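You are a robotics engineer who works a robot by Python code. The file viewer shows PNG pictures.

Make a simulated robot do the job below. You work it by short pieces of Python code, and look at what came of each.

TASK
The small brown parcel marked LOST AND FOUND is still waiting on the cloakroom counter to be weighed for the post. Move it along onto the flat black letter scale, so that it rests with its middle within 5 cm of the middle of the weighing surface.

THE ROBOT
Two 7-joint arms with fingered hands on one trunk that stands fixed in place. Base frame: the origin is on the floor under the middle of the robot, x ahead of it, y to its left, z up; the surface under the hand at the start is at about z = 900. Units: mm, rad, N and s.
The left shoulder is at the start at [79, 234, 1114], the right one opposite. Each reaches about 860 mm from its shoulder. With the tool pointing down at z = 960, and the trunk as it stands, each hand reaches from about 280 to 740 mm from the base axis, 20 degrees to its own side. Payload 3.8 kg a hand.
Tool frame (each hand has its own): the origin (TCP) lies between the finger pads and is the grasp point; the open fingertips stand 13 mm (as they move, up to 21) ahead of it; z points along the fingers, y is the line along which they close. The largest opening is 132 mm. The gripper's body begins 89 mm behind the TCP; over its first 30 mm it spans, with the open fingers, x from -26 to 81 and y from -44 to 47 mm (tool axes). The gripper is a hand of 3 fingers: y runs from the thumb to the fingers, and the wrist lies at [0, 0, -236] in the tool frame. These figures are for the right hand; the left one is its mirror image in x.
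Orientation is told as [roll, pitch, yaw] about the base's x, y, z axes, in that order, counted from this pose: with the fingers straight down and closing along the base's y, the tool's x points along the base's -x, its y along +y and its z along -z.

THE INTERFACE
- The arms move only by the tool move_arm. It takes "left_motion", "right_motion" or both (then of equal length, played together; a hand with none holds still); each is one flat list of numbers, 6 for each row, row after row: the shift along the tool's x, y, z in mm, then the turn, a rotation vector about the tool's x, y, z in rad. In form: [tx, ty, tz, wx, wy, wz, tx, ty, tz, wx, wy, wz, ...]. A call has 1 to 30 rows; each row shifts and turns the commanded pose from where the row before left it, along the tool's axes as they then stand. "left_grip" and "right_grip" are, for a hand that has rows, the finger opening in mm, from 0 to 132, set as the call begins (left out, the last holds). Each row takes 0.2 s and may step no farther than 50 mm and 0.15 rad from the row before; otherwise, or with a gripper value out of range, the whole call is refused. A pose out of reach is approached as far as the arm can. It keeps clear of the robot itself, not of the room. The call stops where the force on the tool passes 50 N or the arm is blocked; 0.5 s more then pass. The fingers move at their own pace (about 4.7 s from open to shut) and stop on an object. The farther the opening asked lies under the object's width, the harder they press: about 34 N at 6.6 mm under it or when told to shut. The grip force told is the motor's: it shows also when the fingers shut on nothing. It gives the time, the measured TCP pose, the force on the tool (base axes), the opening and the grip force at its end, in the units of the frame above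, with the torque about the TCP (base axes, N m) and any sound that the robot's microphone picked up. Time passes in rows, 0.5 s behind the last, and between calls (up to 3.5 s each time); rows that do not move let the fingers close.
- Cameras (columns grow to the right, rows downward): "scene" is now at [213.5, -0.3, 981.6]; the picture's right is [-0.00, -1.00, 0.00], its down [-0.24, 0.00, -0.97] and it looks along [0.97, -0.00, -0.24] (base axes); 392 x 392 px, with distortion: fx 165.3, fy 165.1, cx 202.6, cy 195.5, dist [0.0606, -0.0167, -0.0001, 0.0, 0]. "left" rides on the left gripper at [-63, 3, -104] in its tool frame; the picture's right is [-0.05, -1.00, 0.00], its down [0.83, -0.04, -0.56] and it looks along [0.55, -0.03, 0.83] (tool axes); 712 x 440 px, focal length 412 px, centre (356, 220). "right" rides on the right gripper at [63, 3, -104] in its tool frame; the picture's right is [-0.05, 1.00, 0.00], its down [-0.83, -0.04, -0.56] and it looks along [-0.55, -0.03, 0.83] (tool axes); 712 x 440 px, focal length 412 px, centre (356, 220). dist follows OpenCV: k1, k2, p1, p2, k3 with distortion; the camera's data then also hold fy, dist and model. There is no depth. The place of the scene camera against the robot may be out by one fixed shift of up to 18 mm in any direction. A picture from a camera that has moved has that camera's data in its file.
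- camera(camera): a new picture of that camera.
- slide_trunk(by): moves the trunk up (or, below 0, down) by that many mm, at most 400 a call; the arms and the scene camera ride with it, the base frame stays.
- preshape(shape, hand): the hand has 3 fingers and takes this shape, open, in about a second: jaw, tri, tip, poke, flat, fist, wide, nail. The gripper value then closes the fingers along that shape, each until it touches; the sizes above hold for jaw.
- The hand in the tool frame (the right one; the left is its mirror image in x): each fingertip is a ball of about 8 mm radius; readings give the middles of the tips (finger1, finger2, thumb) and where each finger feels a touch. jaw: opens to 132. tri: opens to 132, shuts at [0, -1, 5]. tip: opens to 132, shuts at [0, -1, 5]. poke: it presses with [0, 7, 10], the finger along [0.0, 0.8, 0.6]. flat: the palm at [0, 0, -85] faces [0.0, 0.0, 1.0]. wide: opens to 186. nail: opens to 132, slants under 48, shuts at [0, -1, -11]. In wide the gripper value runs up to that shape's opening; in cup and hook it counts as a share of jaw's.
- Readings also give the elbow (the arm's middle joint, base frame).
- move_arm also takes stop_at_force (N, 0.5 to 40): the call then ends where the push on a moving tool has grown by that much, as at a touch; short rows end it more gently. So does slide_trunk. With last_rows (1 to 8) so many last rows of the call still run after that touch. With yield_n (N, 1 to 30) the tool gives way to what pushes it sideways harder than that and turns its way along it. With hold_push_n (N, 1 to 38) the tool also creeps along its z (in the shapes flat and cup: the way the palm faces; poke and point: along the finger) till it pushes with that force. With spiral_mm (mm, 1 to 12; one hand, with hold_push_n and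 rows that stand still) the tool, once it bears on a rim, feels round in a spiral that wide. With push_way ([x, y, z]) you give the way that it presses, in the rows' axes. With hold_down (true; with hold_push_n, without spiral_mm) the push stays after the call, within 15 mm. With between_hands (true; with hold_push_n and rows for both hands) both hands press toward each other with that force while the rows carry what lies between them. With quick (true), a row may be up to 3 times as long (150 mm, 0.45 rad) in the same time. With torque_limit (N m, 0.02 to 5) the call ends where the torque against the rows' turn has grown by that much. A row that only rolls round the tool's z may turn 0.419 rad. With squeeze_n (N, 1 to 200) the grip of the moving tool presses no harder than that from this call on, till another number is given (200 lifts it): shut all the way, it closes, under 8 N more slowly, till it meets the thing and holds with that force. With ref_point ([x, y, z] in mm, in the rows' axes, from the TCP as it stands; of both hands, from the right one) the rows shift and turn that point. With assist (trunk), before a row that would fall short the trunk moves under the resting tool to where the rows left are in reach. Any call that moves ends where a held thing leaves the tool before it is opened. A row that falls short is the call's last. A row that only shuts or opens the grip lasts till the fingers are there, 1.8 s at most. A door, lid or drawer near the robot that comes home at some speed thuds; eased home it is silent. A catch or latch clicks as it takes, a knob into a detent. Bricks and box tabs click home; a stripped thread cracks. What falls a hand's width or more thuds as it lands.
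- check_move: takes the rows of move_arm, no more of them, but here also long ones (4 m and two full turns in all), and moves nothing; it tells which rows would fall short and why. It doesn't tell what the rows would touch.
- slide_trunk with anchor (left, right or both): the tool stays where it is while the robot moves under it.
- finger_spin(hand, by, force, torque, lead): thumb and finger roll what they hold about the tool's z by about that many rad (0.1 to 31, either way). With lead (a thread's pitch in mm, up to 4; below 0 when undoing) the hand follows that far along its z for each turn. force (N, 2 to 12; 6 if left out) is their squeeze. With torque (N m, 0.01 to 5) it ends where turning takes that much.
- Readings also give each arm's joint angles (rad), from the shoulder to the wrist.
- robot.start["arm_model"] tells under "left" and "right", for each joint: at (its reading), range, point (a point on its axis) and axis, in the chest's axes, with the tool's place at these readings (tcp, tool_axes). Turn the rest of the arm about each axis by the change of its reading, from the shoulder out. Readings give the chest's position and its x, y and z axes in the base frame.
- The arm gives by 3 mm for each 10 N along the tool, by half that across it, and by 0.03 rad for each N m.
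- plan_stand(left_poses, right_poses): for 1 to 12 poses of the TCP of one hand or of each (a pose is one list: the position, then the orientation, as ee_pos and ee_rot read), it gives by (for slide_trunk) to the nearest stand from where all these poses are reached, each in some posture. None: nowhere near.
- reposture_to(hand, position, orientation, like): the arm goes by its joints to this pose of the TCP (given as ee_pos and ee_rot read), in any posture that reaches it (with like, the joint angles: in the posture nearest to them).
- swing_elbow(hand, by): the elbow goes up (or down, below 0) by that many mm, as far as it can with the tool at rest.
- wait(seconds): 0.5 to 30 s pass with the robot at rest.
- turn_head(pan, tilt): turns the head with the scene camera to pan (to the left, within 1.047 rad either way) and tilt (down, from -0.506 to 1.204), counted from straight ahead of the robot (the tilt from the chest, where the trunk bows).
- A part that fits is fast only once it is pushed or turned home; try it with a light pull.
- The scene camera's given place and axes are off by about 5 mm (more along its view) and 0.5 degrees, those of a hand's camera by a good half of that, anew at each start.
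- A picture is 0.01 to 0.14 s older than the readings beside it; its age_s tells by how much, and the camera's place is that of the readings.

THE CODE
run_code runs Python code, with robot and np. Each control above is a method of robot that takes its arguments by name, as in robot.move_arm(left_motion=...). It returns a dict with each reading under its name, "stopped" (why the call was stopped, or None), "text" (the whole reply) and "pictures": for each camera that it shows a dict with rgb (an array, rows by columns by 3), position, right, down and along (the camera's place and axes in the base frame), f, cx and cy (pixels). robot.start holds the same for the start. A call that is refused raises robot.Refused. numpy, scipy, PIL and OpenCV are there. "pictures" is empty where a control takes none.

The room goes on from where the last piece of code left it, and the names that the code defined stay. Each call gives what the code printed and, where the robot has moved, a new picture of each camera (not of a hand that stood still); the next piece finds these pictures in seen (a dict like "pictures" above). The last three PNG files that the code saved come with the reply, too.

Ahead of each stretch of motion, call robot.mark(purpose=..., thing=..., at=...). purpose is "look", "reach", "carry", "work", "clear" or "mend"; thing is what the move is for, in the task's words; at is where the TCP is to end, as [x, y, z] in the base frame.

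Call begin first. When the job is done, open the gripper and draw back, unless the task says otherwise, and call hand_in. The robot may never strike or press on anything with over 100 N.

Request:
begin()

```text
The code runs in /workdir/runs/start0.
t: 0.0
left_ee_pos: [459.8, 212.4, 1103.8]
left_ee_rot: [0.0, 0.0, 0.001]
left_contact_force: [-0.2, 0.1, -0.2]
left_ft_torque: [-0.02, -0.04, 0.03]
left_gripper_width: 131.8
left_finger_force: 0.0
left_shape: jaw
left_fingertips: [[-12.6, 73.6, 5.3], [11.8, 73.7, 4.6], [0.4, -74.4, 3.1]]
left_joint angles: [2.023, 1.237, -0.916, 1.751, -1.215, 2.011, -0.471]
left_elbow: [315.6, 436.8, 1201.0]
right_ee_pos: [504.9, -138.5, 1142.0]
right_ee_rot: [0.0, -0.001, -0.003]
right_contact_force: [-0.9, -0.2, -0.3]
right_ft_torque: [0.02, -0.01, 0.03]
right_gripper_width: 131.9
right_finger_force: 0.0
right_shape: jaw
right_fingertips: [[12.3, 73.9, 5.2], [-12.2, 74.3, 5.1], [0.3, -74.1, 3.7]]
right_joint angles: [2.393, 1.028, -1.349, 1.424, -1.117, 1.88, 2.571]
right_elbow: [331.9, -359.5, 1276.4]
trunk travel left (down, up): [-403.0, 79.0]
chest position: [33.3, 0.2, 1103.4]
chest axes: [[0.9175, -0.0004, -0.3977], [0.0004, 1.0, 0.0], [0.3977, -0.0002, 0.9175]]
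head pan, tilt: [-0.002, 0.244]
at 0 s; pictures: scene, right, left
```

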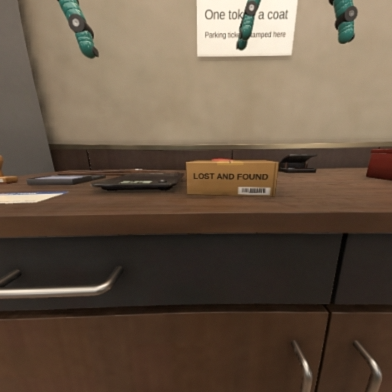

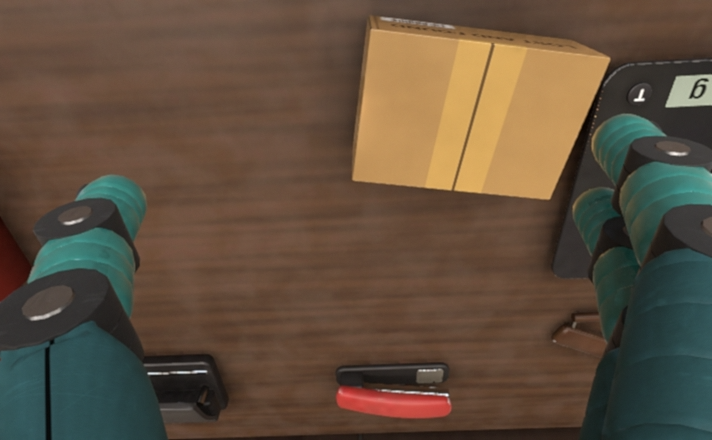

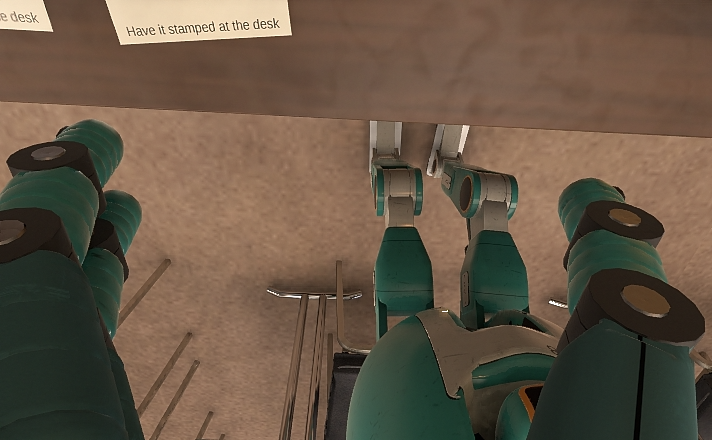

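```python
from PIL import Image
import cv2
S=robot.start
for k,v in S.items():
    if k not in('pictures','text'): print(k,v)
for k,p in S['pictures'].items():
    print(k,{a:b for a,b in p.items() if a!='rgb'})
p=S['pictures']['scene']
Image.fromarray(p['rgb']).crop((0,120,392,260)).resize((1568,560),Image.LANCZOS).save('s.png')
p=S['pictures']['right']
Image.fromarray(p['rgb']).crop((330,0,712,300)).resize((1528,1200),Image.LANCZOS).save('r.png')
```

```text
stopped None
t 0.0
left_ee_pos [459.8, 212.4, 1103.8]
left_ee_rot [0.0, 0.0, 0.001]
left_contact_force [-0.2, 0.1, -0.2]
left_ft_torque [-0.02, -0.04, 0.03]
left_gripper_width 131.8
left_finger_force 0.0
left_shape jaw
left_fingertips [[-12.6, 73.6, 5.3], [11.8, 73.7, 4.6], [0.4, -74.4, 3.1]]
left_joint angles [2.023, 1.237, -0.916, 1.751, -1.215, 2.011, -0.471]
left_elbow [315.6, 436.8, 1201.0]
right_ee_pos [504.9, -138.5, 1142.0]
right_ee_rot [0.0, -0.001, -0.003]
right_contact_force [-0.9, -0.2, -0.3]
right_ft_torque [0.02, -0.01, 0.03]
right_gripper_width 131.9
right_finger_force 0.0
right_shape jaw
right_fingertips [[12.3, 73.9, 5.2], [-12.2, 74.3, 5.1], [0.3, -74.1, 3.7]]
right_joint angles [2.393, 1.028, -1.349, 1.424, -1.117, 1.88, 2.571]
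right_elbow [331.9, -359.5, 1276.4]
trunk travel left (down, up) [-403.0, 79.0]
chest position [33.3, 0.2, 1103.4]
chest axes [[0.9175, -0.0004, -0.3977], [0.0004, 1.0, 0.0], [0.3977, -0.0002, 0.9175]]
head pan, tilt [-0.002, 0.244]
arm_model {'left': {'at': [2.02319, 1.23709, -0.91595, 1.75144, -1.21527, 2.00992, -0.47159], 'range': [[-1.15192, 2.96706], [-0.40143, 2.56563], [-2.56563, 2.56563], [0.03491, 2.51327], [-2.86234, 2.86234], [-2.00713, 2.00713], [-3.00197, 3.00197]], 'point': [[20.0, 173.9, 0.0], [38.4, 234.2, 28.0], [89.9, 301.3, 75.0], [219.2, 437.3, 203.8], [256.1, 377.0, 274.1], [298.2, 213.8, 386.1], [320.1, 213.8, 335.6]], 'axis': [[0.0, -0.9553, -0.2955], [-0.437, -0.2658, 0.8593], [-0.5326, -0.6933, -0.4854], [0.7881, -0.1971, -0.5832], [-0.208, 0.8064, -0.5536], [0.8175, 0.4541, 0.3543], [-0.3977, 0.0001, 0.9175]], 'slides': [False, False, False, False, False, False, False], 'tcp': [392.2, 213.8, 169.2], 'tool_axes': [[-0.9175, 0.0003, -0.3977], [0.0003, 1.0, 0.0001], [0.3977, -0.0001, -0.9175]]}, 'right': {'at': [2.39267, 1.02835, -1.34862, 1.42401, -1.11684, 1.87902, 2.57087], 'range': [[-1.15192, 2.96706], [-0.40143, 2.56563], [-2.56563, 2.56563], [0.03491, 2.51327], [-2.86234, 2.86234], [-2.00713, 2.00713], [-3.00197, 3.00197]], 'point': [[20.0, -173.9, 0.0], [33.9, -232.5, 33.8], [83.0, -278.4, 103.3], [206.0, -359.4, 276.8], [253.2, -300.8, 342.2], [324.4, -138.6, 440.1], [346.3, -138.6, 389.6]], 'axis': [[0.0, -0.9553, 0.2955], [0.7324, -0.2012, -0.6505], [0.5081, -0.4745, 0.7188], [-0.8142, 0.0075, 0.5805], [0.3521, 0.8014, 0.4835], [-0.7719, 0.5408, -0.3343], [0.3976, 0.0003, -0.9176]], 'slides': [False, False, False, False, False, False, False], 'tcp': [418.4, -138.5, 223.2], 'tool_axes': [[-0.9176, 0.0005, -0.3976], [0.0004, 1.0, 0.0004],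 [0.3976, 0.0003, -0.9176]]}}
scene {'position': array([ 2.135e+02, -3.000e-01,  9.816e+02]), 'right': array([-0.0027, -1.    ,  0.    ]), 'down': array([-2.418e-01,  6.000e-04, -9.703e-01]), 'along': array([ 0.9703, -0.0026, -0.2418]), 'f': 165.3, 'cx': 202.6, 'cy': 195.5, 'fy': 165.1, 'dist': array([ 0.0606, -0.0167, -0.0001,  0.    ,  0.    ]), 'model': 'radial', 'age_s': 0.041}
right {'position': array([ 442.1, -133.3, 1246.4]), 'right': array([0.053 , 0.9986, 0.0015]), 'down': array([ 0.83  , -0.0449,  0.5559]), 'along': array([ 0.5552, -0.0282, -0.8312]), 'f': 412.0, 'cx': 356.0, 'cy': 220.0, 'age_s': 0.022}
left {'position': array([ 522.9,  217.5, 1206.3]), 'right': array([ 5.010e-02, -9.988e-01,  8.000e-04]), 'down': array([-0.8315, -0.0413,  0.554 ]), 'along': array([-0.5533, -0.0284, -0.8325]), 'f': 412.0, 'cx': 356.0, 'cy': 220.0, 'age_s': 0.039}
at 0 s; pictures: s.png, r.png
```

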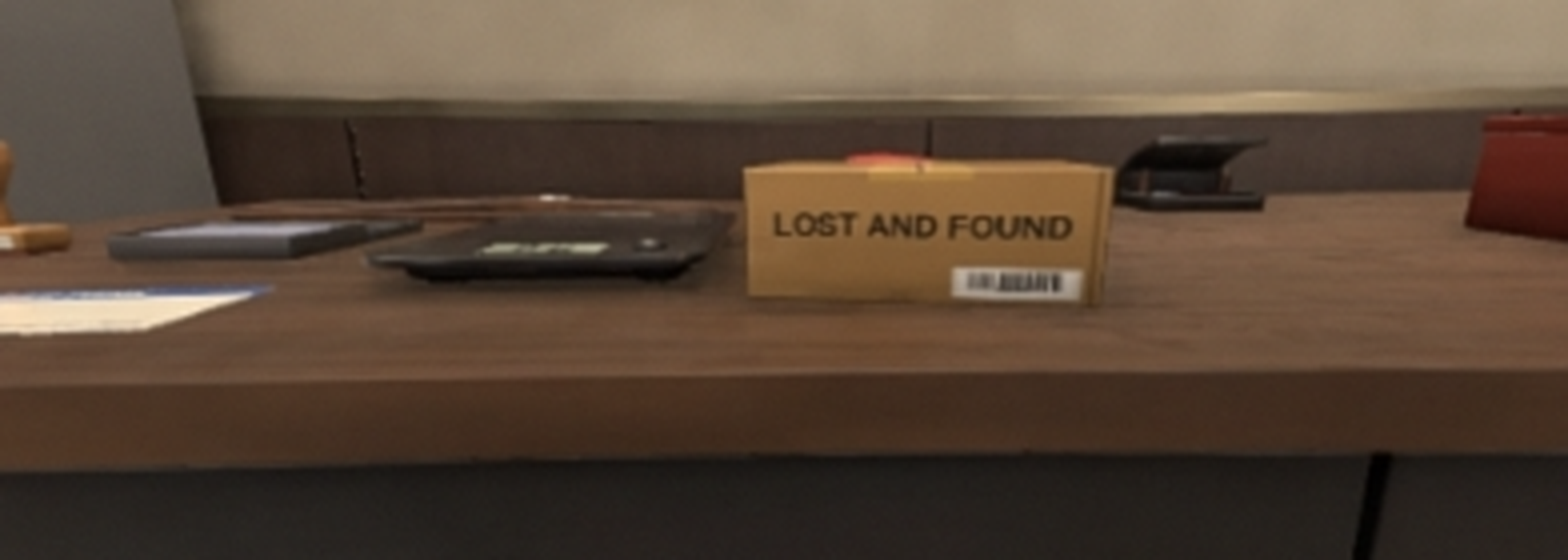

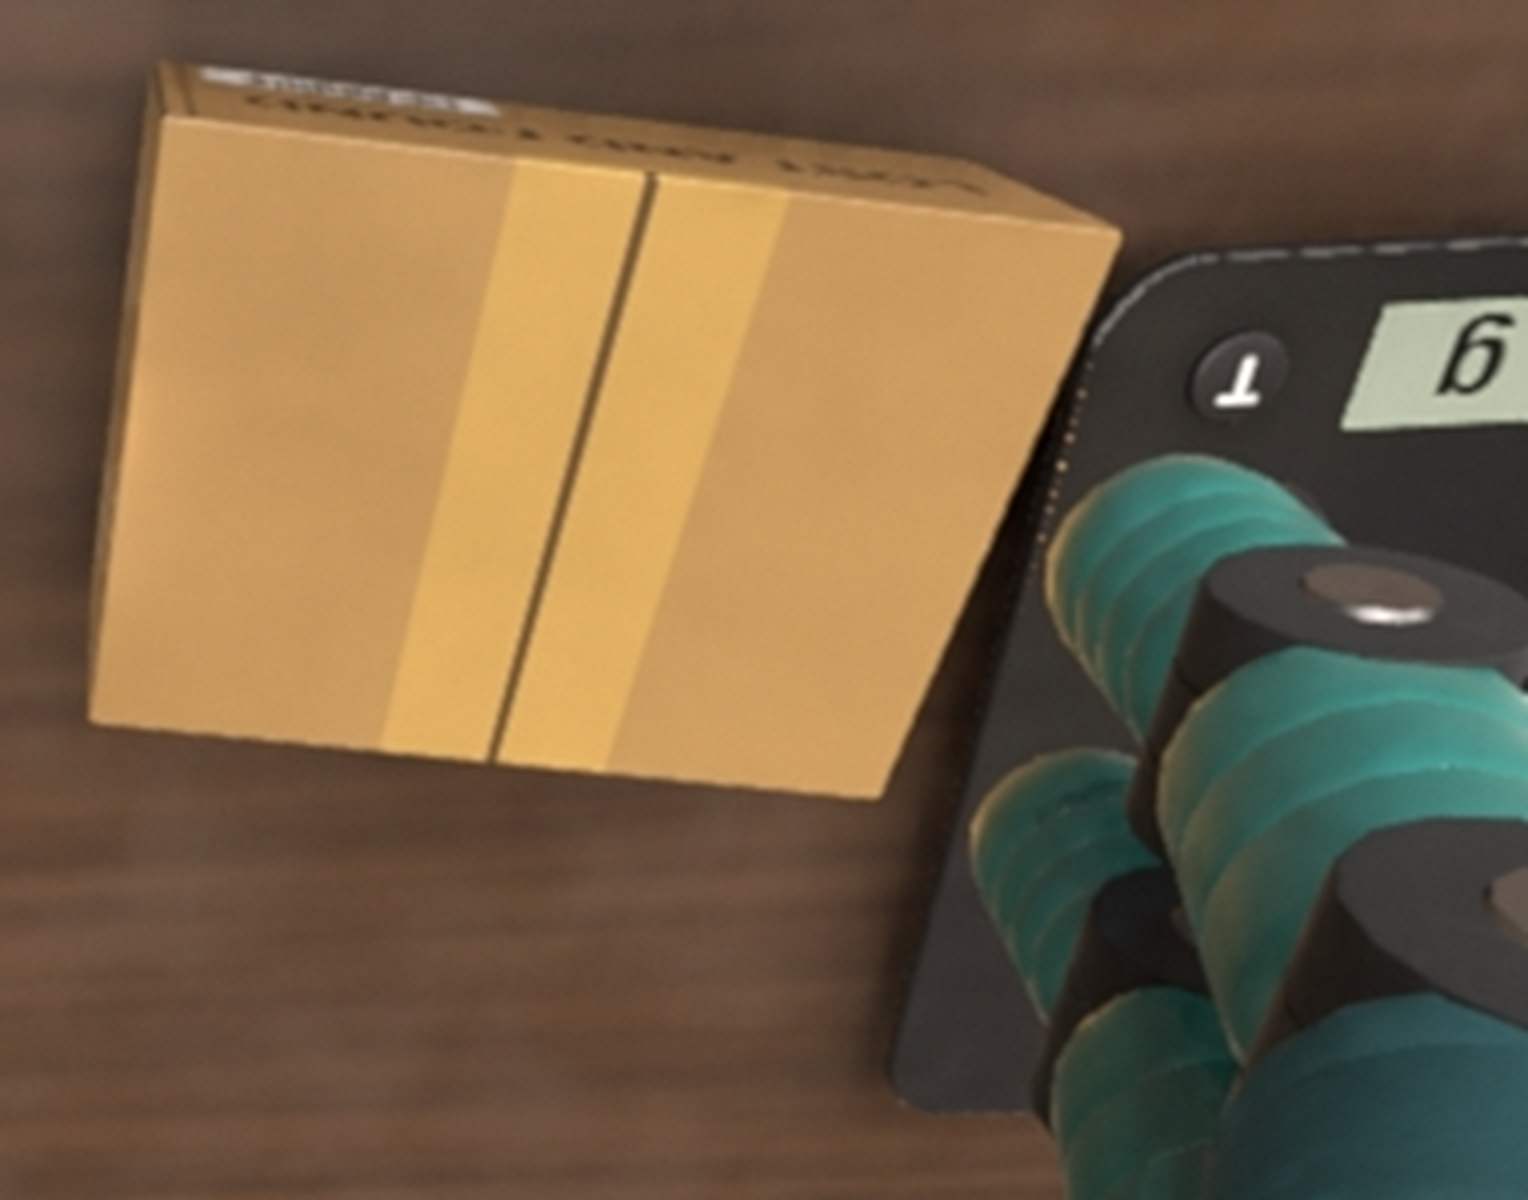

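```python
def ray(p,u,v):
    if 'dist' in p:
        K=np.array([[p['f'],0,p['cx']],[0,p['fy'],p['cy']],[0,0,1]])
        x,y=cv2.undistortPoints(np.array([[[u,v]]],float),K,np.array(p['dist'],float))[0,0]
    else:
        x,y=(u-p['cx'])/p['f'],(v-p['cy'])/p['f']
    d=np.array(p['along'])+x*np.array(p['right'])+y*np.array(p['down'])
    return np.array(p['position'],float),d/np.linalg.norm(d)
def onz(p,u,v,z):
    o,d=ray(p,u,v); return o+d*(z-o[2])/d[2]
def tri(*rs):
    A=np.zeros((3,3));b=np.zeros(3)
    for o,d in rs:
        M=np.eye(3)-np.outer(d,d);A+=M;b+=M@o
    X=np.linalg.solve(A,b)
    return X,[round(float(np.linalg.norm(np.cross(X-o,d))),1) for o,d in rs]
np.set_printoptions(precision=1,suppress=True)
ps,pr,pl=[S['pictures'][k] for k in('scene','right','left')]
for n,a,b in [('TNR',(279,162),(371.25,29)),('TNL',(186.25,162),(610.5,58.25)),('BNR',(275.5,196),(369.5,15.5)),('BNL',(187.5,193.75),(571.25,39.25)),('btn',(162.5,181),(639.5,95.5)),('disp near r',(150.5,183.5),(676,76))]:
    print(n,tri(ray(ps,*a),ray(pr,*b)))
for z in (950,955,960):
    c=[onz(pr,*q,z) for q in[(371.25,29),(610.5,58.25),(550,199.5),(352.5,180)]]
    print(z,c,[np.linalg.norm(c[i]-c[(i+1)%4]) for i in range(4)],np.mean(c,0))
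for z in (895,900,905):
    print(z,[onz(pr,*q,z) for q in[(369.5,15.5),(571.25,39.25)]])
for z in (915,920):
    print(z,[onz(pr,*q,z) for q in[(630,64),(711,59),(602,90),(553,270),(560,277),(587,278)]])
    print([onz(ps,*q,z) for q in[(91,185),(176,184),(183,173),(134,173)]])
print('edge',[onz(pl,*q,900) for q in[(0,101),(356,120),(711,137)]],[onz(ps,*q,900) for q in[(0,217),(200,214),(390,212)]])
```

```text
TNR (array([ 486.6, -124.7,  968.7]), [1.2, 1.2])
TNL (array([511.6,  27.7, 968.2]), [0.1, 0.1])
BNR (array([ 486.1, -124.6,  912.6]), [0.7, 0.7])
BNL (array([510.4,  26.8, 911. ]), [0.1, 0.1])
btn (array([550.7,  81. , 928.3]), [0.0, 0.0])
disp near r (array([537.8, 103.1, 926.2]), [1.7, 1.7])
950 [array([ 489. , -125.2,  950. ]), array([516.2,  38.1, 950. ]), array([628.2,  20.1, 950. ]), array([ 600.9, -144.1,  950. ])] [np.float64(165.57812640106877), np.float64(113.45882263086817), np.float64(166.5242316523061), np.float64(113.43030863491009)] [558.6 -52.8 950. ]
955 [array([ 488.2, -125.4,  955. ]), array([514.9,  35.2, 955. ]), array([625.1,  17.6, 955. ]), array([ 598.2, -143.9,  955. ])] [np.float64(162.78497312169853), np.float64(111.54487488068479), np.float64(163.71511843280024), np.float64(111.51684189005663)] [556.6 -54.1 955. ]
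960 [array([ 487.4, -125.5,  960. ]), array([513.7,  32.3, 960. ]), array([621.9,  15. , 960. ]), array([ 595.5, -143.8,  960. ])] [np.float64(159.99181984232823), np.float64(109.6309271305015), np.float64(160.90600521329438), np.float64(109.60337514520329)] [554.6 -55.5 960. ]
895 [array([ 488.1, -124.8,  895. ]), array([513.7,  34.6, 895. ])]
900 [array([ 487.5, -124.9,  900. ]), array([512.6,  32.2, 900. ])]
905 [array([ 486.8, -125. ,  905. ]), array([511.6,  29.8, 905. ])]
915 [array([530. ,  74.6, 915. ]), array([529.6, 135.6, 915. ]), array([549.2,  58.6, 915. ]), array([738. ,  59.5, 915. ]), array([748.3,  69. , 915. ]), array([751.3,  98.2, 915. ])]
[array([575.6, 240.7, 915. ]), array([590.7,  60. , 915. ]), array([822. ,  69.8, 915. ]), array([815.9, 244.5, 915. ])]
920 [array([528.7,  71.5, 920. ]), array([528.3, 131.6, 920. ]), array([547.6,  55.7, 920. ]), array([733.5,  56.6, 920. ]), array([743.7,  66. , 920. ]), array([746.7,  94.7, 920. ])]
[array([548.4, 222.6, 920. ]), array([562.4,  55.5, 920. ]), array([776.3,  64.6, 920. ]), array([770.7, 226.1, 920. ])]
edge [array([413. , 478.6, 900. ]), array([411.6, 211.7, 900. ]), array([411.7, -68.4, 900. ])] [array([426.1, 261.8, 900. ]), array([433.1,   2.8, 900. ]), array([ 443.9, -264.8,  900. ])]
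at 0 s; pictures: none, as the robot has not moved
```

```python
from scipy.spatial.transform import Rotation as Rot
R0=np.diag([-1.,1,-1])
def Rof(rpy): return Rot.from_euler('xyz',rpy).as_matrix()@R0
def rpy(R): return Rot.from_matrix(R@R0.T).as_euler('xyz')
def pose(yaw,tilt):
    return Rof([0,0,yaw])@Rot.from_rotvec([0,tilt,0]).as_matrix()
for tilt in (0,-10,-20,-30):
    Rg=pose(np.radians(80.7),np.radians(tilt)); Rp=pose(np.radians(90),np.radians(tilt))
    r=robot.plan_stand(right_poses=[[553,-57,945]+list(rpy(Rg)),[645,138,965]+list(rpy(Rp)),[645,138,1010]+list(rpy(Rp))])
    print(tilt,np.round(Rp[:,2]*100),r['text'])
for y0 in (80.7,-99.3):
    r=robot.plan_stand(left_poses=[[553,-57,945,0,0,np.radians(y0)],[645,138,965,0,0,np.radians(y0+9)],[645,138,1030,0,0,np.radians(y0+9)]])
    print('L',y0,r['text'])
```

```text
0 [   0.    0. -100.] by: None
-10 [  0.  17. -98.] by: None
-20 [  0.  34. -94.] by: None
-30 [  0.  50. -87.] by: None
L 80.7 by: None
L -99.3 by: None
at 0 s; pictures: scene
```

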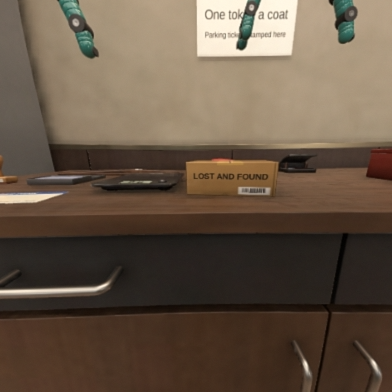

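```python
for hand in('left','right'):
  for P in ([553,-57,945],[553,-57,1000],[645,138,965],[620,130,965],[645,138,1020]):
    out=[]
    for y0 in (85,-95,0):
        r=robot.plan_stand(**{hand+'_poses':[P+[0,0,np.radians(y0)]]})
        out.append(r['text'])
    print(hand,P,out)
```

```text
left [553, -57, 945] ['by: -100.0', 'by: -100.0', 'by: -100.0']
left [553, -57, 1000] ['by: -100.0', 'by: -100.0', 'by: -100.0']
left [645, 138, 965] ['by: 0.0', 'by: 0.0', 'by: 0.0']
left [620, 130, 965] ['by: 0.0', 'by: 0.0', 'by: 0.0']
left [645, 138, 1020] ['by: 0.0', 'by: 0.0', 'by: 0.0']
right [553, -57, 945] ['by: 0.0', 'by: 0.0', 'by: 0.0']
right [553, -57, 1000] ['by: 0.0', 'by: 0.0', 'by: 0.0']
right [645, 138, 965] ['by: None', 'by: None', 'by: None']
right [620, 130, 965] ['by: None', 'by: None', 'by: None']
right [645, 138, 1020] ['by: None', 'by: None', 'by: None']
at 0 s; pictures: scene
```

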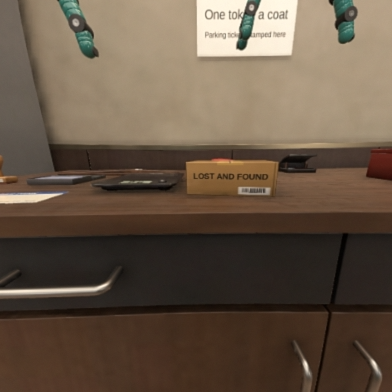

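```python
from scipy.optimize import least_squares
AM=S['arm_model']
Cp=np.array(S['chest position']);CA=np.array(S['chest axes']).T
def fk(hand,q,Cp=Cp,CA=CA,pts=False):
    m=AM[hand];R=np.eye(3);t=np.zeros(3);P=[]
    for i in range(7):
        a=np.array(m['axis'][i]);a=a/np.linalg.norm(a);p=np.array(m['point'][i])
        P.append(Cp+CA@(R@p+t))
        Ri=Rot.from_rotvec(a*(q[i]-m['at'][i])).as_matrix()
        t=R@(p-Ri@p)+t;R=R@Ri
    pos=Cp+CA@(R@np.array(m['tcp'])+t);Rt=CA@R@np.array(m['tool_axes']).T
    return (pos,Rt,P) if pts else (pos,Rt)
for h in('left','right'):
    print(fk(h,AM[h]['at'],pts=True))
def ik(hand,P,R,q0=None,margin=0.02):
    m=AM[hand];lo,hi=np.array(m['range']).T
    lo=lo+margin;hi=hi-margin
    q0=np.clip(np.array(m['at'] if q0 is None else q0),lo+1e-3,hi-1e-3)
    def f(q):
        p,Rt=fk(hand,q)
        return np.r_[p-P,300*Rot.from_matrix(Rt@R.T).as_rotvec(),0.3*(q-q0)]
    s=least_squares(f,q0,bounds=(lo,hi))
    return s.x,np.linalg.norm(s.fun[:6])
for hand,yaws,tilts in(('right',(80.7,),(0,-20,-30,-40,-50)),('left',(80.7,),(0,10,20,30))):
  for y0 in yaws:
    for tilt in tilts:
        o=[]
        for P,dy in(([553,-57,945],0),([553,-57,1000],0),([640,138,965],9)):
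            q,e=ik(hand,np.array(P),pose(np.radians(y0+dy),np.radians(tilt)))
            o.append((round(e,1),[round(float(x),2) for x in q]))
        print(hand,y0,tilt,*o,sep='\n   ')
```

```text
(array([ 460.5,  213.8, 1102.7]), array([[-1.,  0., -0.],
       [ 0.,  1., -0.],
       [ 0., -0., -1.]]), [array([  51.7,  174.1, 1095.4]), array([  79.8,  234.4, 1113.8]), array([ 145.7,  301.4, 1136.5]), array([ 315.6,  437.4, 1203.2]), array([ 377.4,  377. , 1253. ]), array([ 460.5,  213.8, 1339.1]), array([ 460.5,  213.8, 1284. ])])
(array([ 505.9, -138.5, 1141.8]), array([[-1.,  0., -0.],
       [ 0.,  1.,  0.],
       [ 0.,  0., -1.]]), [array([  51.6, -173.7, 1095.4]), array([  77.8, -232.3, 1120.9]), array([ 150.4, -278.3, 1165.2]), array([ 332.2, -359.3, 1275.4]), array([ 401.6, -300.8, 1316.7]), array([ 505.9, -138.6, 1378.2]), array([ 505.9, -138.6, 1323.1])])
right
   80.7
   0
   (np.float64(0.0), [2.07, 0.78, -1.39, 1.41, -1.38, 1.57, 1.25])
   (np.float64(0.0), [2.15, 0.78, -1.34, 1.36, -1.33, 1.67, 1.23])
   (np.float64(43.4), [2.26, -0.01, -1.57, 0.19, -1.21, 1.57, 0.68])
right
   80.7
   -20
   (np.float64(0.0), [1.91, 0.98, -1.24, 1.6, -1.34, 1.3, 1.2])
   (np.float64(0.0), [1.99, 0.99, -1.19, 1.56, -1.28, 1.4, 1.2])
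   (np.float64(9.8), [2.2, 0.08, -1.54, 0.19, -0.97, 1.44, 0.57])
right
   80.7
   -30
   (np.float64(0.0), [1.8, 1.06, -1.16, 1.67, -1.3, 1.16, 1.14])
   (np.float64(0.0), [1.88, 1.07, -1.11, 1.63, -1.25, 1.26, 1.15])
   (np.float64(0.0), [2.09, 0.24, -1.23, 0.46, -1.18, 1.34, 0.64])
right
   80.7
   -40
   (np.float64(0.0), [1.66, 1.12, -1.06, 1.71, -1.25, 1.03, 1.05])
   (np.float64(0.0), [1.74, 1.13, -1.01, 1.69, -1.2, 1.13, 1.08])
   (np.float64(0.0), [1.97, 0.38, -1.12, 0.7, -1.18, 1.22, 0.68])
right
   80.7
   -50
   (np.float64(0.0), [1.48, 1.13, -0.91, 1.73, -1.2, 0.93, 0.93])
   (np.float64(0.0), [1.57, 1.15, -0.87, 1.73, -1.16, 1.01, 0.99])
   (np.float64(0.0), [1.85, 0.44, -1.01, 0.83, -1.15, 1.12, 0.63])
left
   80.7
   0
   (np.float64(0.0), [2.05, 0.42, -1.21, 1.1, -1.54, 1.69, 0.97])
   (np.float64(0.0), [2.15, 0.42, -1.2, 1.03, -1.47, 1.76, 0.94])
   (np.float64(0.0), [1.99, 0.73, -1.19, 0.98, -1.56, 1.74, 0.68])
left
   80.7
   10
   (np.float64(0.0), [1.99, 0.52, -1.16, 1.2, -1.47, 1.58, 0.96])
   (np.float64(0.0), [2.09, 0.52, -1.15, 1.14, -1.4, 1.65, 0.94])
   (np.float64(0.0), [1.93, 0.81, -1.13, 1.02, -1.45, 1.65, 0.65])
left
   80.7
   20
   (np.float64(0.0), [1.92, 0.6, -1.11, 1.28, -1.4, 1.46, 0.92])
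   (np.float64(0.0), [2.02, 0.61, -1.11, 1.23, -1.33, 1.52, 0.92])
   (np.float64(0.0), [1.87, 0.88, -1.08, 1.05, -1.34, 1.57, 0.6])
left
   80.7
   30
   (np.float64(0.0), [1.84, 0.68, -1.07, 1.33, -1.32, 1.33, 0.86])
   (np.float64(0.0), [1.94, 0.69, -1.07, 1.29, -1.25, 1.4, 0.88])
   (np.float64(0.0), [1.8, 0.93, -1.03, 1.06, -1.21, 1.49, 0.54])
at 0 s; pictures: none, as the robot has not moved
```

```python
def rows_from(P0,Ra,path):
    rows=[];P=np.array(P0,float);R=Ra
    for Pn,Rn in path:
        rows+=list(R.T@(np.array(Pn)-P))+list(Rot.from_matrix(R.T@Rn).as_rotvec());P=np.array(Pn,float);R=Rn
    return [float(x) for x in rows]
PL0,RL0=np.array(S['left_ee_pos']),Rof(S['left_ee_rot'])
PR0,RR0=np.array(S['right_ee_pos']),Rof(S['right_ee_rot'])
for hand,P0,Ra,tilts in(('left',PL0,RL0,(0,15,25)),('right',PR0,RR0,(-30,-40))):
  for tilt in tilts:
    Rg=pose(np.radians(80.7),np.radians(tilt));Rp=pose(np.radians(88),np.radians(tilt))
    path=[([553,-57,1020],Rg),([553,-57,945],Rg),([553,-57,1000],Rg),([640,138,1000],Rp),([640,138,965],Rp)]
    r=robot.check_move(**{hand+'_motion':rows_from(P0,Ra,path)})
    print(hand,tilt,r['text'])
```

```text
left 0 left hand would fall short: row 2, 3 (row 2: the arm would meet the other arm; short by 67.0 mm and 0.0 rad; another posture of the arm reaches the last pose; with assist the robot looks for a place from which the rows are in reach)
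left fingertips at the last pose, as now bent (base frame): [[566.0, 154.0, 959.0], [565.0, 130.0, 959.0], [715.0, 136.0, 960.0]]
left 15 every row is in reach
left fingertips at the last pose, as now bent (base frame): [[566.0, 152.0, 956.0], [565.0, 129.0, 963.0], [715.0, 135.0, 960.0]]
left 25 every row is in reach
left fingertips at the last pose, as now bent (base frame): [[566.0, 151.0, 955.0], [565.0, 129.0, 965.0], [715.0, 135.0, 961.0]]
right -30 every row is in reach
right fingertips at the last pose, as now bent (base frame): [[565.0, 133.0, 955.0], [566.0, 154.0, 967.0], [714.0, 138.0, 962.0]]
right -40 every row is in reach
right fingertips at the last pose, as now bent (base frame): [[565.0, 135.0, 954.0], [566.0, 153.0, 969.0], [714.0, 139.0, 962.0]]
at 0 s; pictures: scene
```

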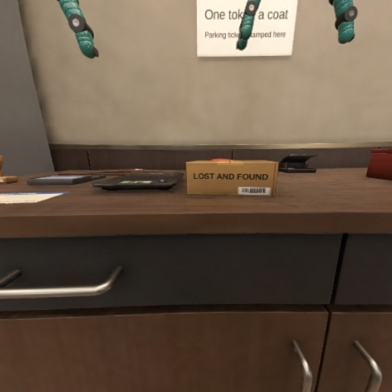

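```python
def bez(pts,s):
    pts=[np.array(p,float) for p in pts]
    while len(pts)>1: pts=[a+(b-a)*s for a,b in zip(pts,pts[1:])]
    return pts[0]
def smooth(pts,Ra,Rb,n):
    rv=Rot.from_matrix(Ra.T@Rb).as_rotvec();out=[]
    for i in range(1,n+1):
        t=i/n;s=0.35*t+0.65*(3*t*t-2*t**3)
        out.append((bez(pts,s),Ra@Rot.from_rotvec(rv*s).as_matrix()))
    return out
def show(r):
    print({k:v for k,v in r.items() if k.startswith('left') or k in('stopped','t','sound','chest position')})
Rg=pose(np.radians(80.7),np.radians(20))
W=np.array([565,20,1050.])
rows=rows_from(PL0,RL0,smooth([PL0,[545,120,1090],W],RL0,Rg,15))
c=robot.check_move(left_motion=rows);print(c['text'])
if 'every row' in c['text']:
    robot.mark(purpose='reach',thing='small brown parcel marked LOST AND FOUND',at=[553,-57,953])
    r=robot.move_arm(left_motion=rows,left_grip=132);print(r['text'])
    Pc,Rc=W,Rg
```

```text
every row is in reach
left fingertips at the last pose, as now bent (base frame): [[493.0, 43.0, 1041.0], [490.0, 20.0, 1049.0], [638.0, 8.0, 1046.0]]
t: 3.4
left_ee_pos: [565.4, 20.7, 1049.3]
left_ee_rot: [0.002, 0.348, 1.406]
left_contact_force: [0.0, -0.6, 0.1]
left_ft_torque: [0.01, -0.03, 0.01]
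left_gripper_width: 131.8
left_finger_force: 0.1
left_shape: jaw
left_fingertips: [[-12.6, 73.6, 5.3], [11.8, 73.7, 4.6], [0.4, -74.4, 3.1]]
left_joint angles: [2.152, 0.819, -1.283, 1.23, -1.1, 1.529, 0.77]
left_elbow: [381.1, 315.6, 1207.4]
right_ee_pos: [504.9, -138.7, 1141.9]
right_ee_rot: [0.0, -0.001, -0.003]
right_contact_force: [0.2, -0.1, 0.1]
right_ft_torque: [0.0, 0.02, 0.04]
right_gripper_width: 131.9
right_finger_force: 0.1
right_shape: jaw
right_fingertips: [[12.3, 73.9, 5.2], [-12.2, 74.3, 5.1], [0.3, -74.1, 3.7]]
right_joint angles: [2.391, 1.03, -1.349, 1.426, -1.117, 1.878, 2.571]
right_elbow: [328.9, -360.8, 1274.5]
left joints allow a turn about the tool's z of: [3.84, -2.793]
trunk travel left (down, up): [-403.0, 79.0]
chest position: [33.0, -0.6, 1105.0]
chest axes: [[0.918, 0.0001, -0.3967], [0.0, 1.0, 0.0002], [0.3967, -0.0001, 0.918]]
head pan, tilt: [-0.002, 0.244]
at 3 s; pictures: scene, left
```

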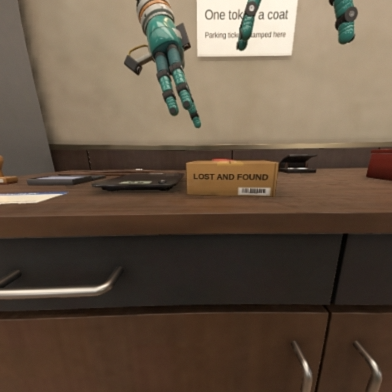

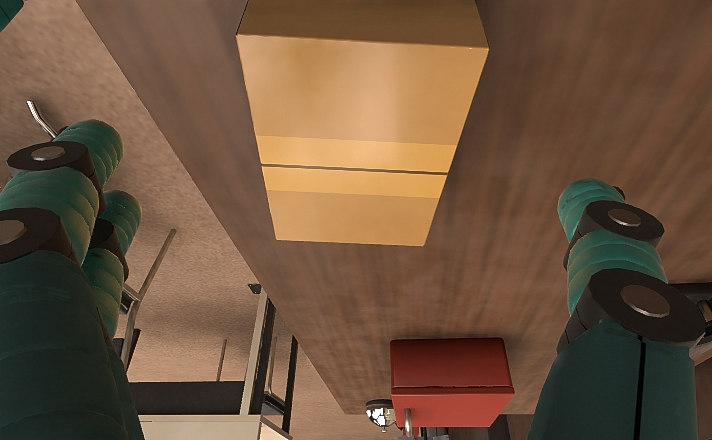

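```python
pl1=seen['left']
C=[]
for n,a,b in [('TNR',(276.5,239),(371.25,29)),('TNL',(236.5,35),(610.5,58.25)),('TFL',(489,48),(550,199.5)),('TFR',(424,246),(352.5,180)),('seamN',(261,164.5),(493,43.5)),('seamF',(448,174),(453,190.5))]:
    X,e=tri(ray(pl1,*a),ray(pr,*b));C.append(X);print(n,X,e)
C=np.array(C);print(C[:4].mean(0),[np.linalg.norm(C[i]-C[(i+1)%4]) for i in range(4)])
d=(C[1]-C[0]+C[2]-C[3]);print(np.degrees(np.arctan2(d[1],d[0])))
r=robot.camera(camera='right');pr1=r['pictures']['right']
Image.fromarray(pr1['rgb']).resize((1424,880),Image.LANCZOS).save('r.png')
Image.fromarray(seen['scene']['rgb']).crop((80,150,200,205)).resize((1440,660),Image.BICUBIC).save('s.png')
```

```text
TNR [ 488.1 -125.8  960. ] [0.8, 0.8]
TNL [514.1  29.6 963.3] [1.5, 1.5]
TFL [619.1  12.7 964.4] [0.1, 0.1]
TFR [ 595.  -143.7  960.8] [0.1, 0.1]
seamN [500.9 -47.7 961.7] [1.0, 1.0]
seamF [607.3 -64.9 963.1] [0.2, 0.2]
[554.1 -56.8 962.1] [np.float64(157.60356188537037), np.float64(106.31468828149323), np.float64(158.30222931764516), np.float64(108.31382973102289)]
80.86324985132732
at 3 s; pictures: r.png, s.png
```

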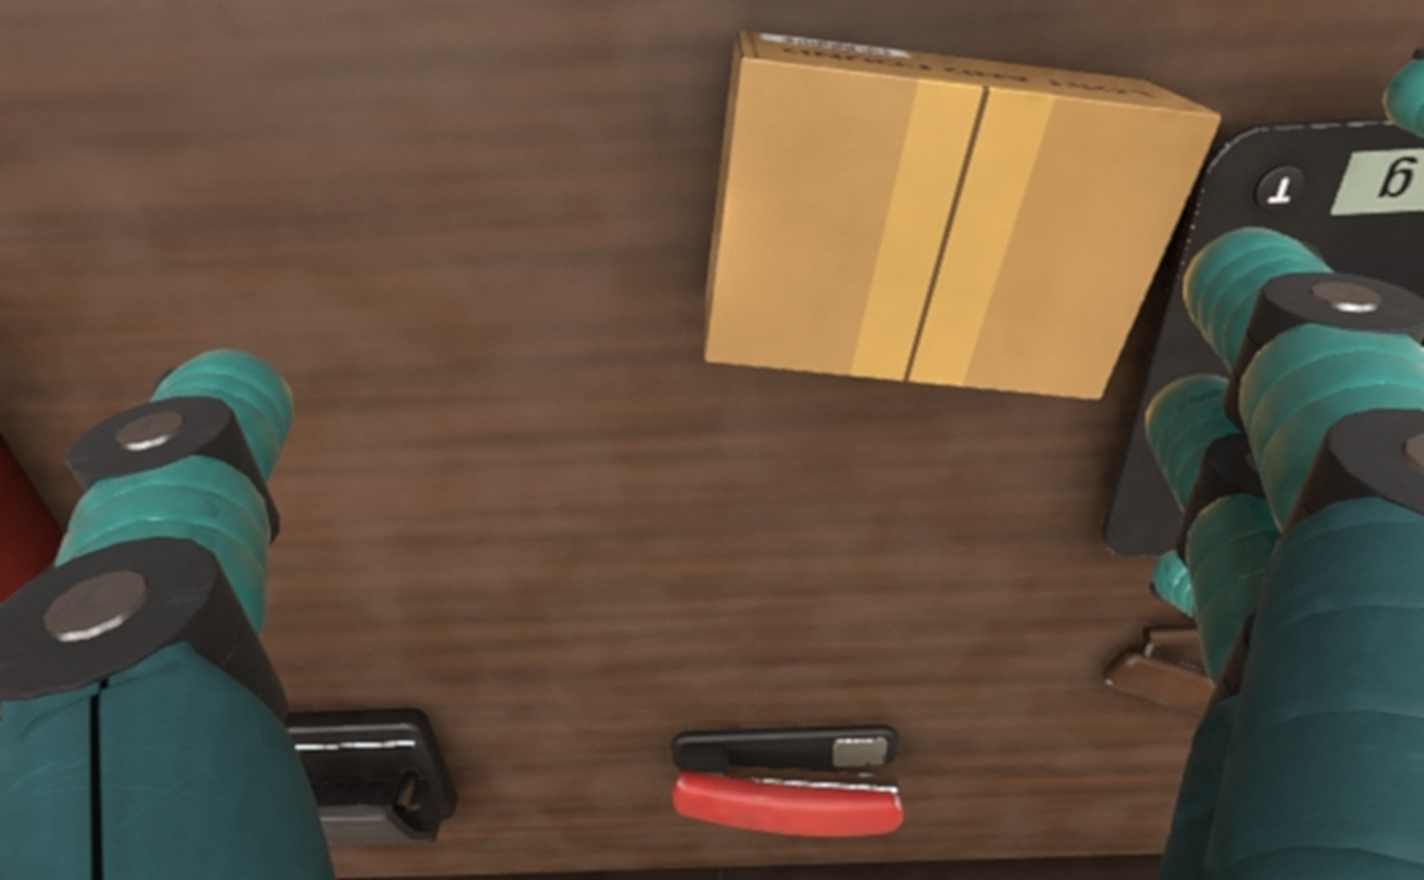

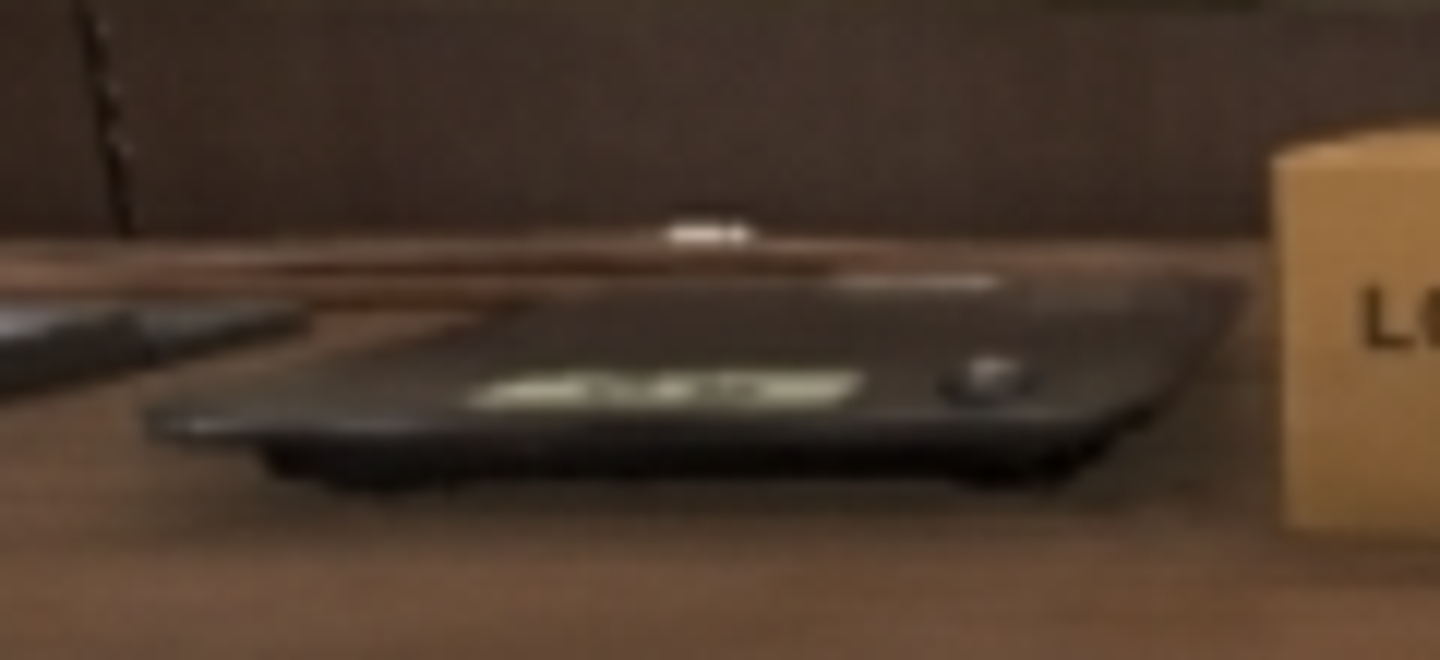

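```python
G=np.array([554.3,-54.5,948.])
rows=rows_from(Pc,Rc,smooth([Pc,[557,-38,1005],G],Rc,Rg,10))
c=robot.check_move(left_motion=rows);print(c['text'])
if 'every row' in c['text']:
    robot.mark(purpose='reach',thing='small brown parcel marked LOST AND FOUND',at=[float(x) for x in G])
    r=robot.move_arm(left_motion=rows);show(r);Pc,Rc=G,Rg
    if r['stopped'] is None and np.linalg.norm(r['left_contact_force'])<3 and np.linalg.norm(np.array(r['left_ee_pos'])-G)<4:
        r=robot.move_arm(left_motion=[0]*6,left_grip=0,squeeze_n=16);print(r['text'])
    Image.fromarray(robot.camera(camera='right')['pictures']['right']['rgb']).save('r.png')
```

```text
every row is in reach
left fingertips at the last pose, as now bent (base frame): [[483.0, -32.0, 939.0], [479.0, -54.0, 947.0], [628.0, -67.0, 944.0]]
{'stopped': None, 't': 5.8, 'left_ee_pos': [553.5, -53.3, 947.0], 'left_ee_rot': [-0.001, 0.35, 1.412], 'left_contact_force': [0.5, 0.2, 0.0], 'left_ft_torque': [0.0, -0.01, 0.02], 'left_gripper_width': 131.8, 'left_finger_force': 0.1, 'left_shape': 'jaw', 'left_fingertips': [[-12.6, 73.6, 5.3], [11.8, 73.7, 4.6], [0.4, -74.4, 3.1]], 'left_joint angles': [2.04, 0.658, -1.346, 1.278, -1.213, 1.319, 0.878], 'left_elbow': [397.7, 272.3, 1161.1], "left joints allow a turn about the tool's z of": [3.84, -2.793], 'chest position': [33.0, -0.4, 1105.0]}
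t: 7.8
left_ee_pos: [553.8, -53.1, 947.0]
left_ee_rot: [0.002, 0.35, 1.412]
left_contact_force: [1.8, 0.5, 0.6]
left_mean force: [0.59, -0.06, -0.06]
left_ft_torque: [0.02, 0.12, 0.02]
left_gripper_width: 104.6
left_finger_force: 15.6
left_shape: jaw
left_fingertips: [[-12.7, 57.9, 5.4], [12.3, 58.3, 6.3], [0.1, -64.6, 4.2]]
left_touch: [[-12.7, 52.6, 6.4], [12.1, 53.4, 5.1], [-2.1, -57.1, -13.4]]
left_joint angles: [2.04, 0.656, -1.346, 1.272, -1.211, 1.323, 0.876]
left_elbow: [398.6, 270.3, 1159.5]
right_ee_pos: [505.0, -138.5, 1142.0]
right_ee_rot: [0.0, -0.001, -0.003]
right_contact_force: [-0.1, 0.0, 0.4]
right_mean force: [0.01, 0.04, -0.1]
right_ft_torque: [0.03, 0.0, -0.01]
right_gripper_width: 131.9
right_finger_force: 0.1
right_shape: jaw
right_fingertips: [[12.3, 73.9, 5.2], [-12.2, 74.3, 5.1], [0.3, -74.1, 3.7]]
right_joint angles: [2.391, 1.03, -1.349, 1.426, -1.117, 1.878, 2.571]
right_elbow: [328.9, -360.8, 1274.5]
left joints allow a turn about the tool's z of: [3.84, -2.793]
trunk travel left (down, up): [-403.0, 79.0]
chest position: [33.1, -0.4, 1105.0]
chest axes: [[0.9179, 0.0, -0.3967], [0.0, 1.0, 0.0], [0.3967, 0.0, 0.9179]]
head pan, tilt: [-0.002, 0.244]
at 8 s; pictures: scene, left, r.png
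```

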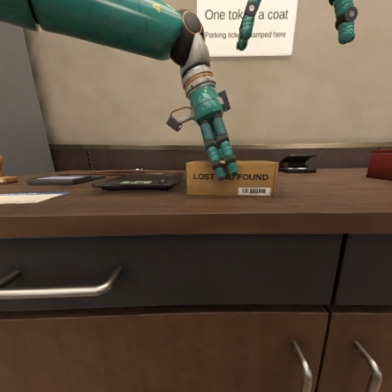

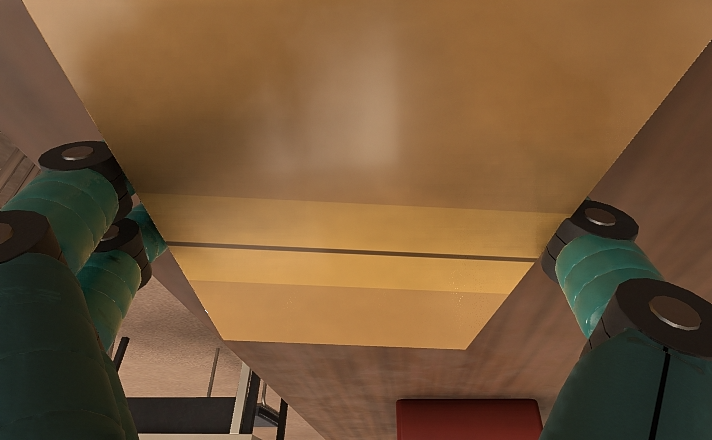

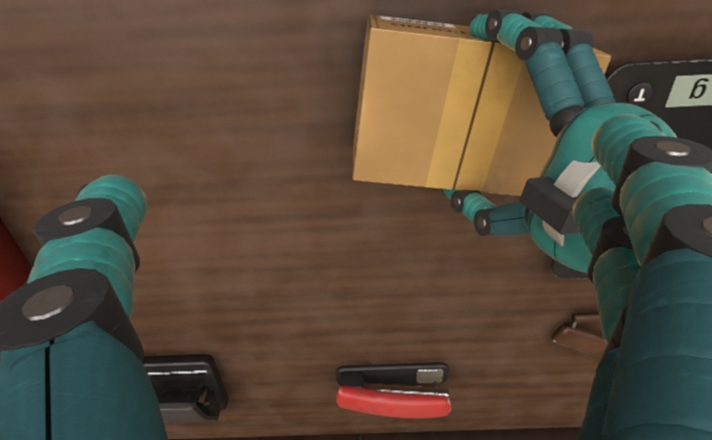

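```python
L=G+np.array([3,6,48.])
rows=rows_from(Pc,Rc,smooth([Pc,G+[0,0,28],L],Rc,Rg,6))
c=robot.check_move(left_motion=rows);print(c['text'])
if 'every row' in c['text']:
    robot.mark(purpose='carry',thing='small brown parcel marked LOST AND FOUND',at=[645,136,967])
    r=robot.move_arm(left_motion=rows);show(r);Pc=L
    Image.fromarray(robot.camera(camera='right')['pictures']['right']['rgb']).save('r.png')
# fit the scene camera to the parcel's corners
X=np.array([[487.5,-125.7,962],[513.8,30.5,962],[487.5,-125.7,902],[513.8,30.5,902]]);U=[(279,162),(186.25,162.7),(275.5,196),(187.3,193.9)]
def adj(x):
    p=dict(ps);Rr=Rot.from_rotvec(x[3:]).as_matrix()
    p['position']=ps['position']+x[:3]
    for k in('right','down','along'):p[k]=Rr@ps[k]
    return p
def f(x):
    p=adj(x);o=[]
    for Xi,u in zip(X,U):
        a,d=ray(p,*u);o+=list(np.cross(Xi-a,d))
    return np.r_[o,x[:3]/10,x[3:]/0.01]
s=least_squares(f,np.zeros(6));ps2=adj(s.x);print(s.x[:3],np.degrees(s.x[3:]),s.cost)
for n,a,b in [('btn',(162.7,180.8),(639.5,95.5)),('dispNR',(149,183.9),(676,76)),('dispFR',(152.2,181.1),(665.3,107.5))]:
    print(n,tri(ray(ps2,*a),ray(pr,*b)))
for z in(920,):
    print([onz(pr,*q,z) for q in[(630,64),(711,59),(602,90),(553,270),(560,277),(587,278)]])
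    print([onz(ps2,*q,z) for q in[(91.7,184),(176,184),(184,173.3),(128,174),(119,183.9),(149,183.9)]])
```

```text
every row is in reach
left fingertips at the last pose, as now bent (base frame): [[501.0, -29.0, 986.0], [497.0, -51.0, 994.0], [620.0, -59.0, 992.0]]
{'stopped': None, 't': 9.3, 'left_ee_pos': [557.2, -46.6, 996.5], 'left_ee_rot': [0.0, 0.348, 1.411], 'left_contact_force': [-0.5, -0.8, -4.9], 'left_ft_torque': [0.02, 0.01, -0.03], 'left_gripper_width': 104.0, 'left_finger_force': 15.7, 'left_shape': 'jaw', 'left_fingertips': [[-12.7, 57.9, 5.4], [12.3, 58.3, 6.3], [0.1, -64.6, 4.2]], 'left_touch': [[-12.3, 52.8, 5.6], [11.7, 52.4, 4.2], [-1.9, -57.1, -13.8]], 'left_joint angles': [2.107, 0.674, -1.311, 1.227, -1.169, 1.408, 0.86], 'left_elbow': [392.6, 272.4, 1184.0], "left joints allow a turn about the tool's z of": [3.84, -2.793], 'chest position': [33.2, -0.5, 1105.0]}
[-8.5  2.2 -5.3] [ 0.6  0.1 -0.1] 2.419492558179024
btn (array([552.9,  85.3, 922. ]), [0.0, 0.0])
dispNR (array([540.3, 110.8, 918.1]), [0.4, 0.4])
dispFR (array([564.7, 110.8, 919.7]), [0.0, 0.0])
[array([528.7,  71.5, 920. ]), array([528.3, 131.6, 920. ]), array([547.6,  55.7, 920. ]), array([733.5,  56.6, 920. ]), array([743.7,  66. , 920. ]), array([746.7,  94.7, 920. ])]
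[array([531.1, 217.3, 920. ]), array([524.2,  53.1, 920. ]), array([709.6,  56.9, 920. ]), array([700. , 220.4, 920. ]), array([530.3, 165.1, 920. ]), array([527.9, 106.4, 920. ])]
at 9 s; pictures: scene, left, r.png
```

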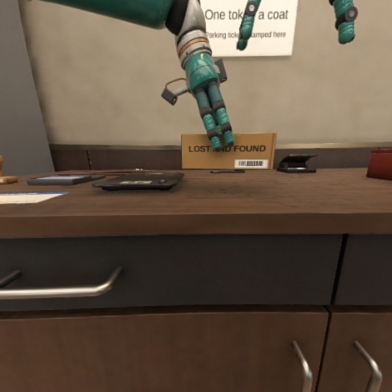

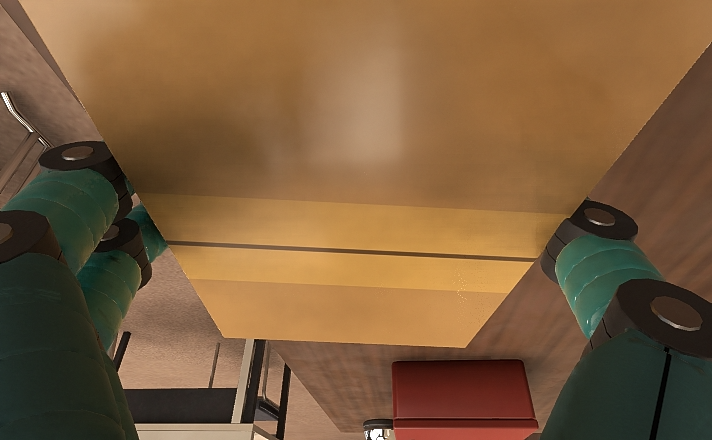

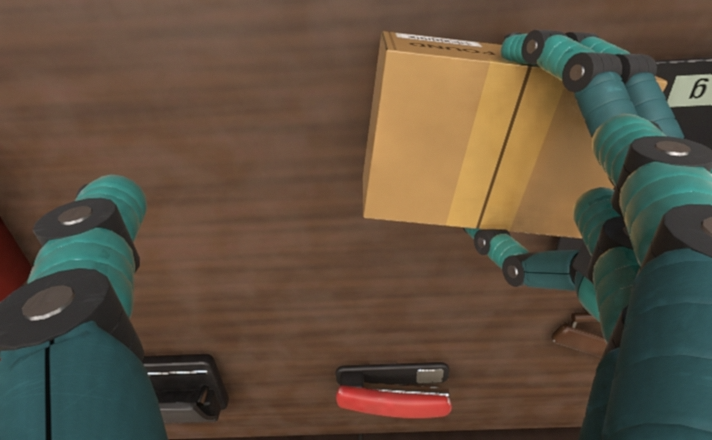

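```python
Rp=pose(np.radians(90),np.radians(20))
A=np.array([643,142,977.])
path=smooth([Pc,[590,25,1008],[640,136,1008],A],Rc,Rp,14)
rows=rows_from(Pc,Rc,path)
c=robot.check_move(left_motion=rows);print(c['text'])
if 'every row' in c['text']:
    robot.mark(purpose='carry',thing='small brown parcel marked LOST AND FOUND',at=[643,142,965])
    r=robot.move_arm(left_motion=rows);show(r);Pc,Rc=A,Rp
    if r['stopped'] is None and r['left_contact_force'][2]<-3:
        rows=rows_from(Pc,Rc,[(A-[0,0,1.5*i],Rp) for i in range(1,15)])
        r=robot.move_arm(left_motion=rows,stop_at_force=3.5);print(r['text'])
    Image.fromarray(robot.camera(camera='right')['pictures']['right']['rgb']).save('r.png')
    Image.fromarray(robot.camera(camera='scene')['pictures']['scene']['rgb']).crop((70,110,220,205)).resize((1200,760),Image.BICUBIC).save('s.png')
```

```text
every row is in reach
left fingertips at the last pose, as now bent (base frame): [[585.0, 152.0, 967.0], [585.0, 130.0, 975.0], [707.0, 141.0, 973.0]]
{'stopped': None, 't': 12.5, 'left_ee_pos': [642.6, 142.8, 976.3], 'left_ee_rot': [0.004, 0.351, 1.572], 'left_contact_force': [-0.9, -0.2, -4.7], 'left_ft_torque': [0.02, 0.0, 0.01], 'left_gripper_width': 103.9, 'left_finger_force': 15.7, 'left_shape': 'jaw', 'left_fingertips': [[-12.7, 57.9, 5.4], [12.3, 58.3, 6.3], [0.1, -64.6, 4.2]], 'left_touch': [[-12.5, 52.9, 5.0], [12.2, 52.5, 4.7], [-1.6, -57.7, -13.3]], 'left_joint angles': [1.981, 0.911, -1.293, 1.012, -1.171, 1.503, 0.555], 'left_elbow': [375.9, 351.7, 1164.2], "left joints allow a turn about the tool's z of": [3.491, -2.618], 'chest position': [33.3, -0.3, 1105.0]}
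t: 15.2
left_ee_pos: [643.1, 143.2, 965.6]
left_ee_rot: [0.006, 0.35, 1.574]
left_contact_force: [-0.3, 0.6, -1.4]
left_ft_torque: [-0.01, 0.14, 0.0]
left_gripper_width: 103.9
left_finger_force: 16.0
left_shape: jaw
left_fingertips: [[-12.7, 57.9, 5.4], [12.3, 58.3, 6.3], [0.1, -64.6, 4.2]]
left_touch: [[-12.3, 53.2, 4.8], [12.3, 53.3, 4.6], [-0.6, -57.0, -14.6]]
left_joint angles: [1.963, 0.908, -1.295, 1.021, -1.176, 1.484, 0.557]
left_elbow: [376.3, 352.4, 1157.9]
right_ee_pos: [505.0, -138.5, 1141.8]
right_ee_rot: [0.0, -0.001, -0.003]
right_contact_force: [0.3, 0.4, 0.7]
right_ft_torque: [0.01, 0.01, -0.03]
right_gripper_width: 131.9
right_finger_force: 0.0
right_shape: jaw
right_fingertips: [[12.3, 73.9, 5.2], [-12.2, 74.3, 5.1], [0.3, -74.1, 3.7]]
right_joint angles: [2.389, 1.03, -1.349, 1.426, -1.117, 1.878, 2.571]
right_elbow: [332.7, -359.5, 1276.4]
left joints allow a turn about the tool's z of: [3.491, -2.443]
trunk travel left (down, up): [-403.0, 78.0]
chest position: [33.0, -0.4, 1104.9]
chest axes: [[0.9179, 0.0, -0.3967], [0.0, 1.0, 0.0], [0.3967, 0.0, 0.9179]]
head pan, tilt: [-0.002, 0.244]
stopped in row 11 (left hand): the force on the tool changed by as much as was asked; the commanded pose now lies on the row's line, as far along as the tool got
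at 15 s; pictures: scene, left, r.png, s.png
```

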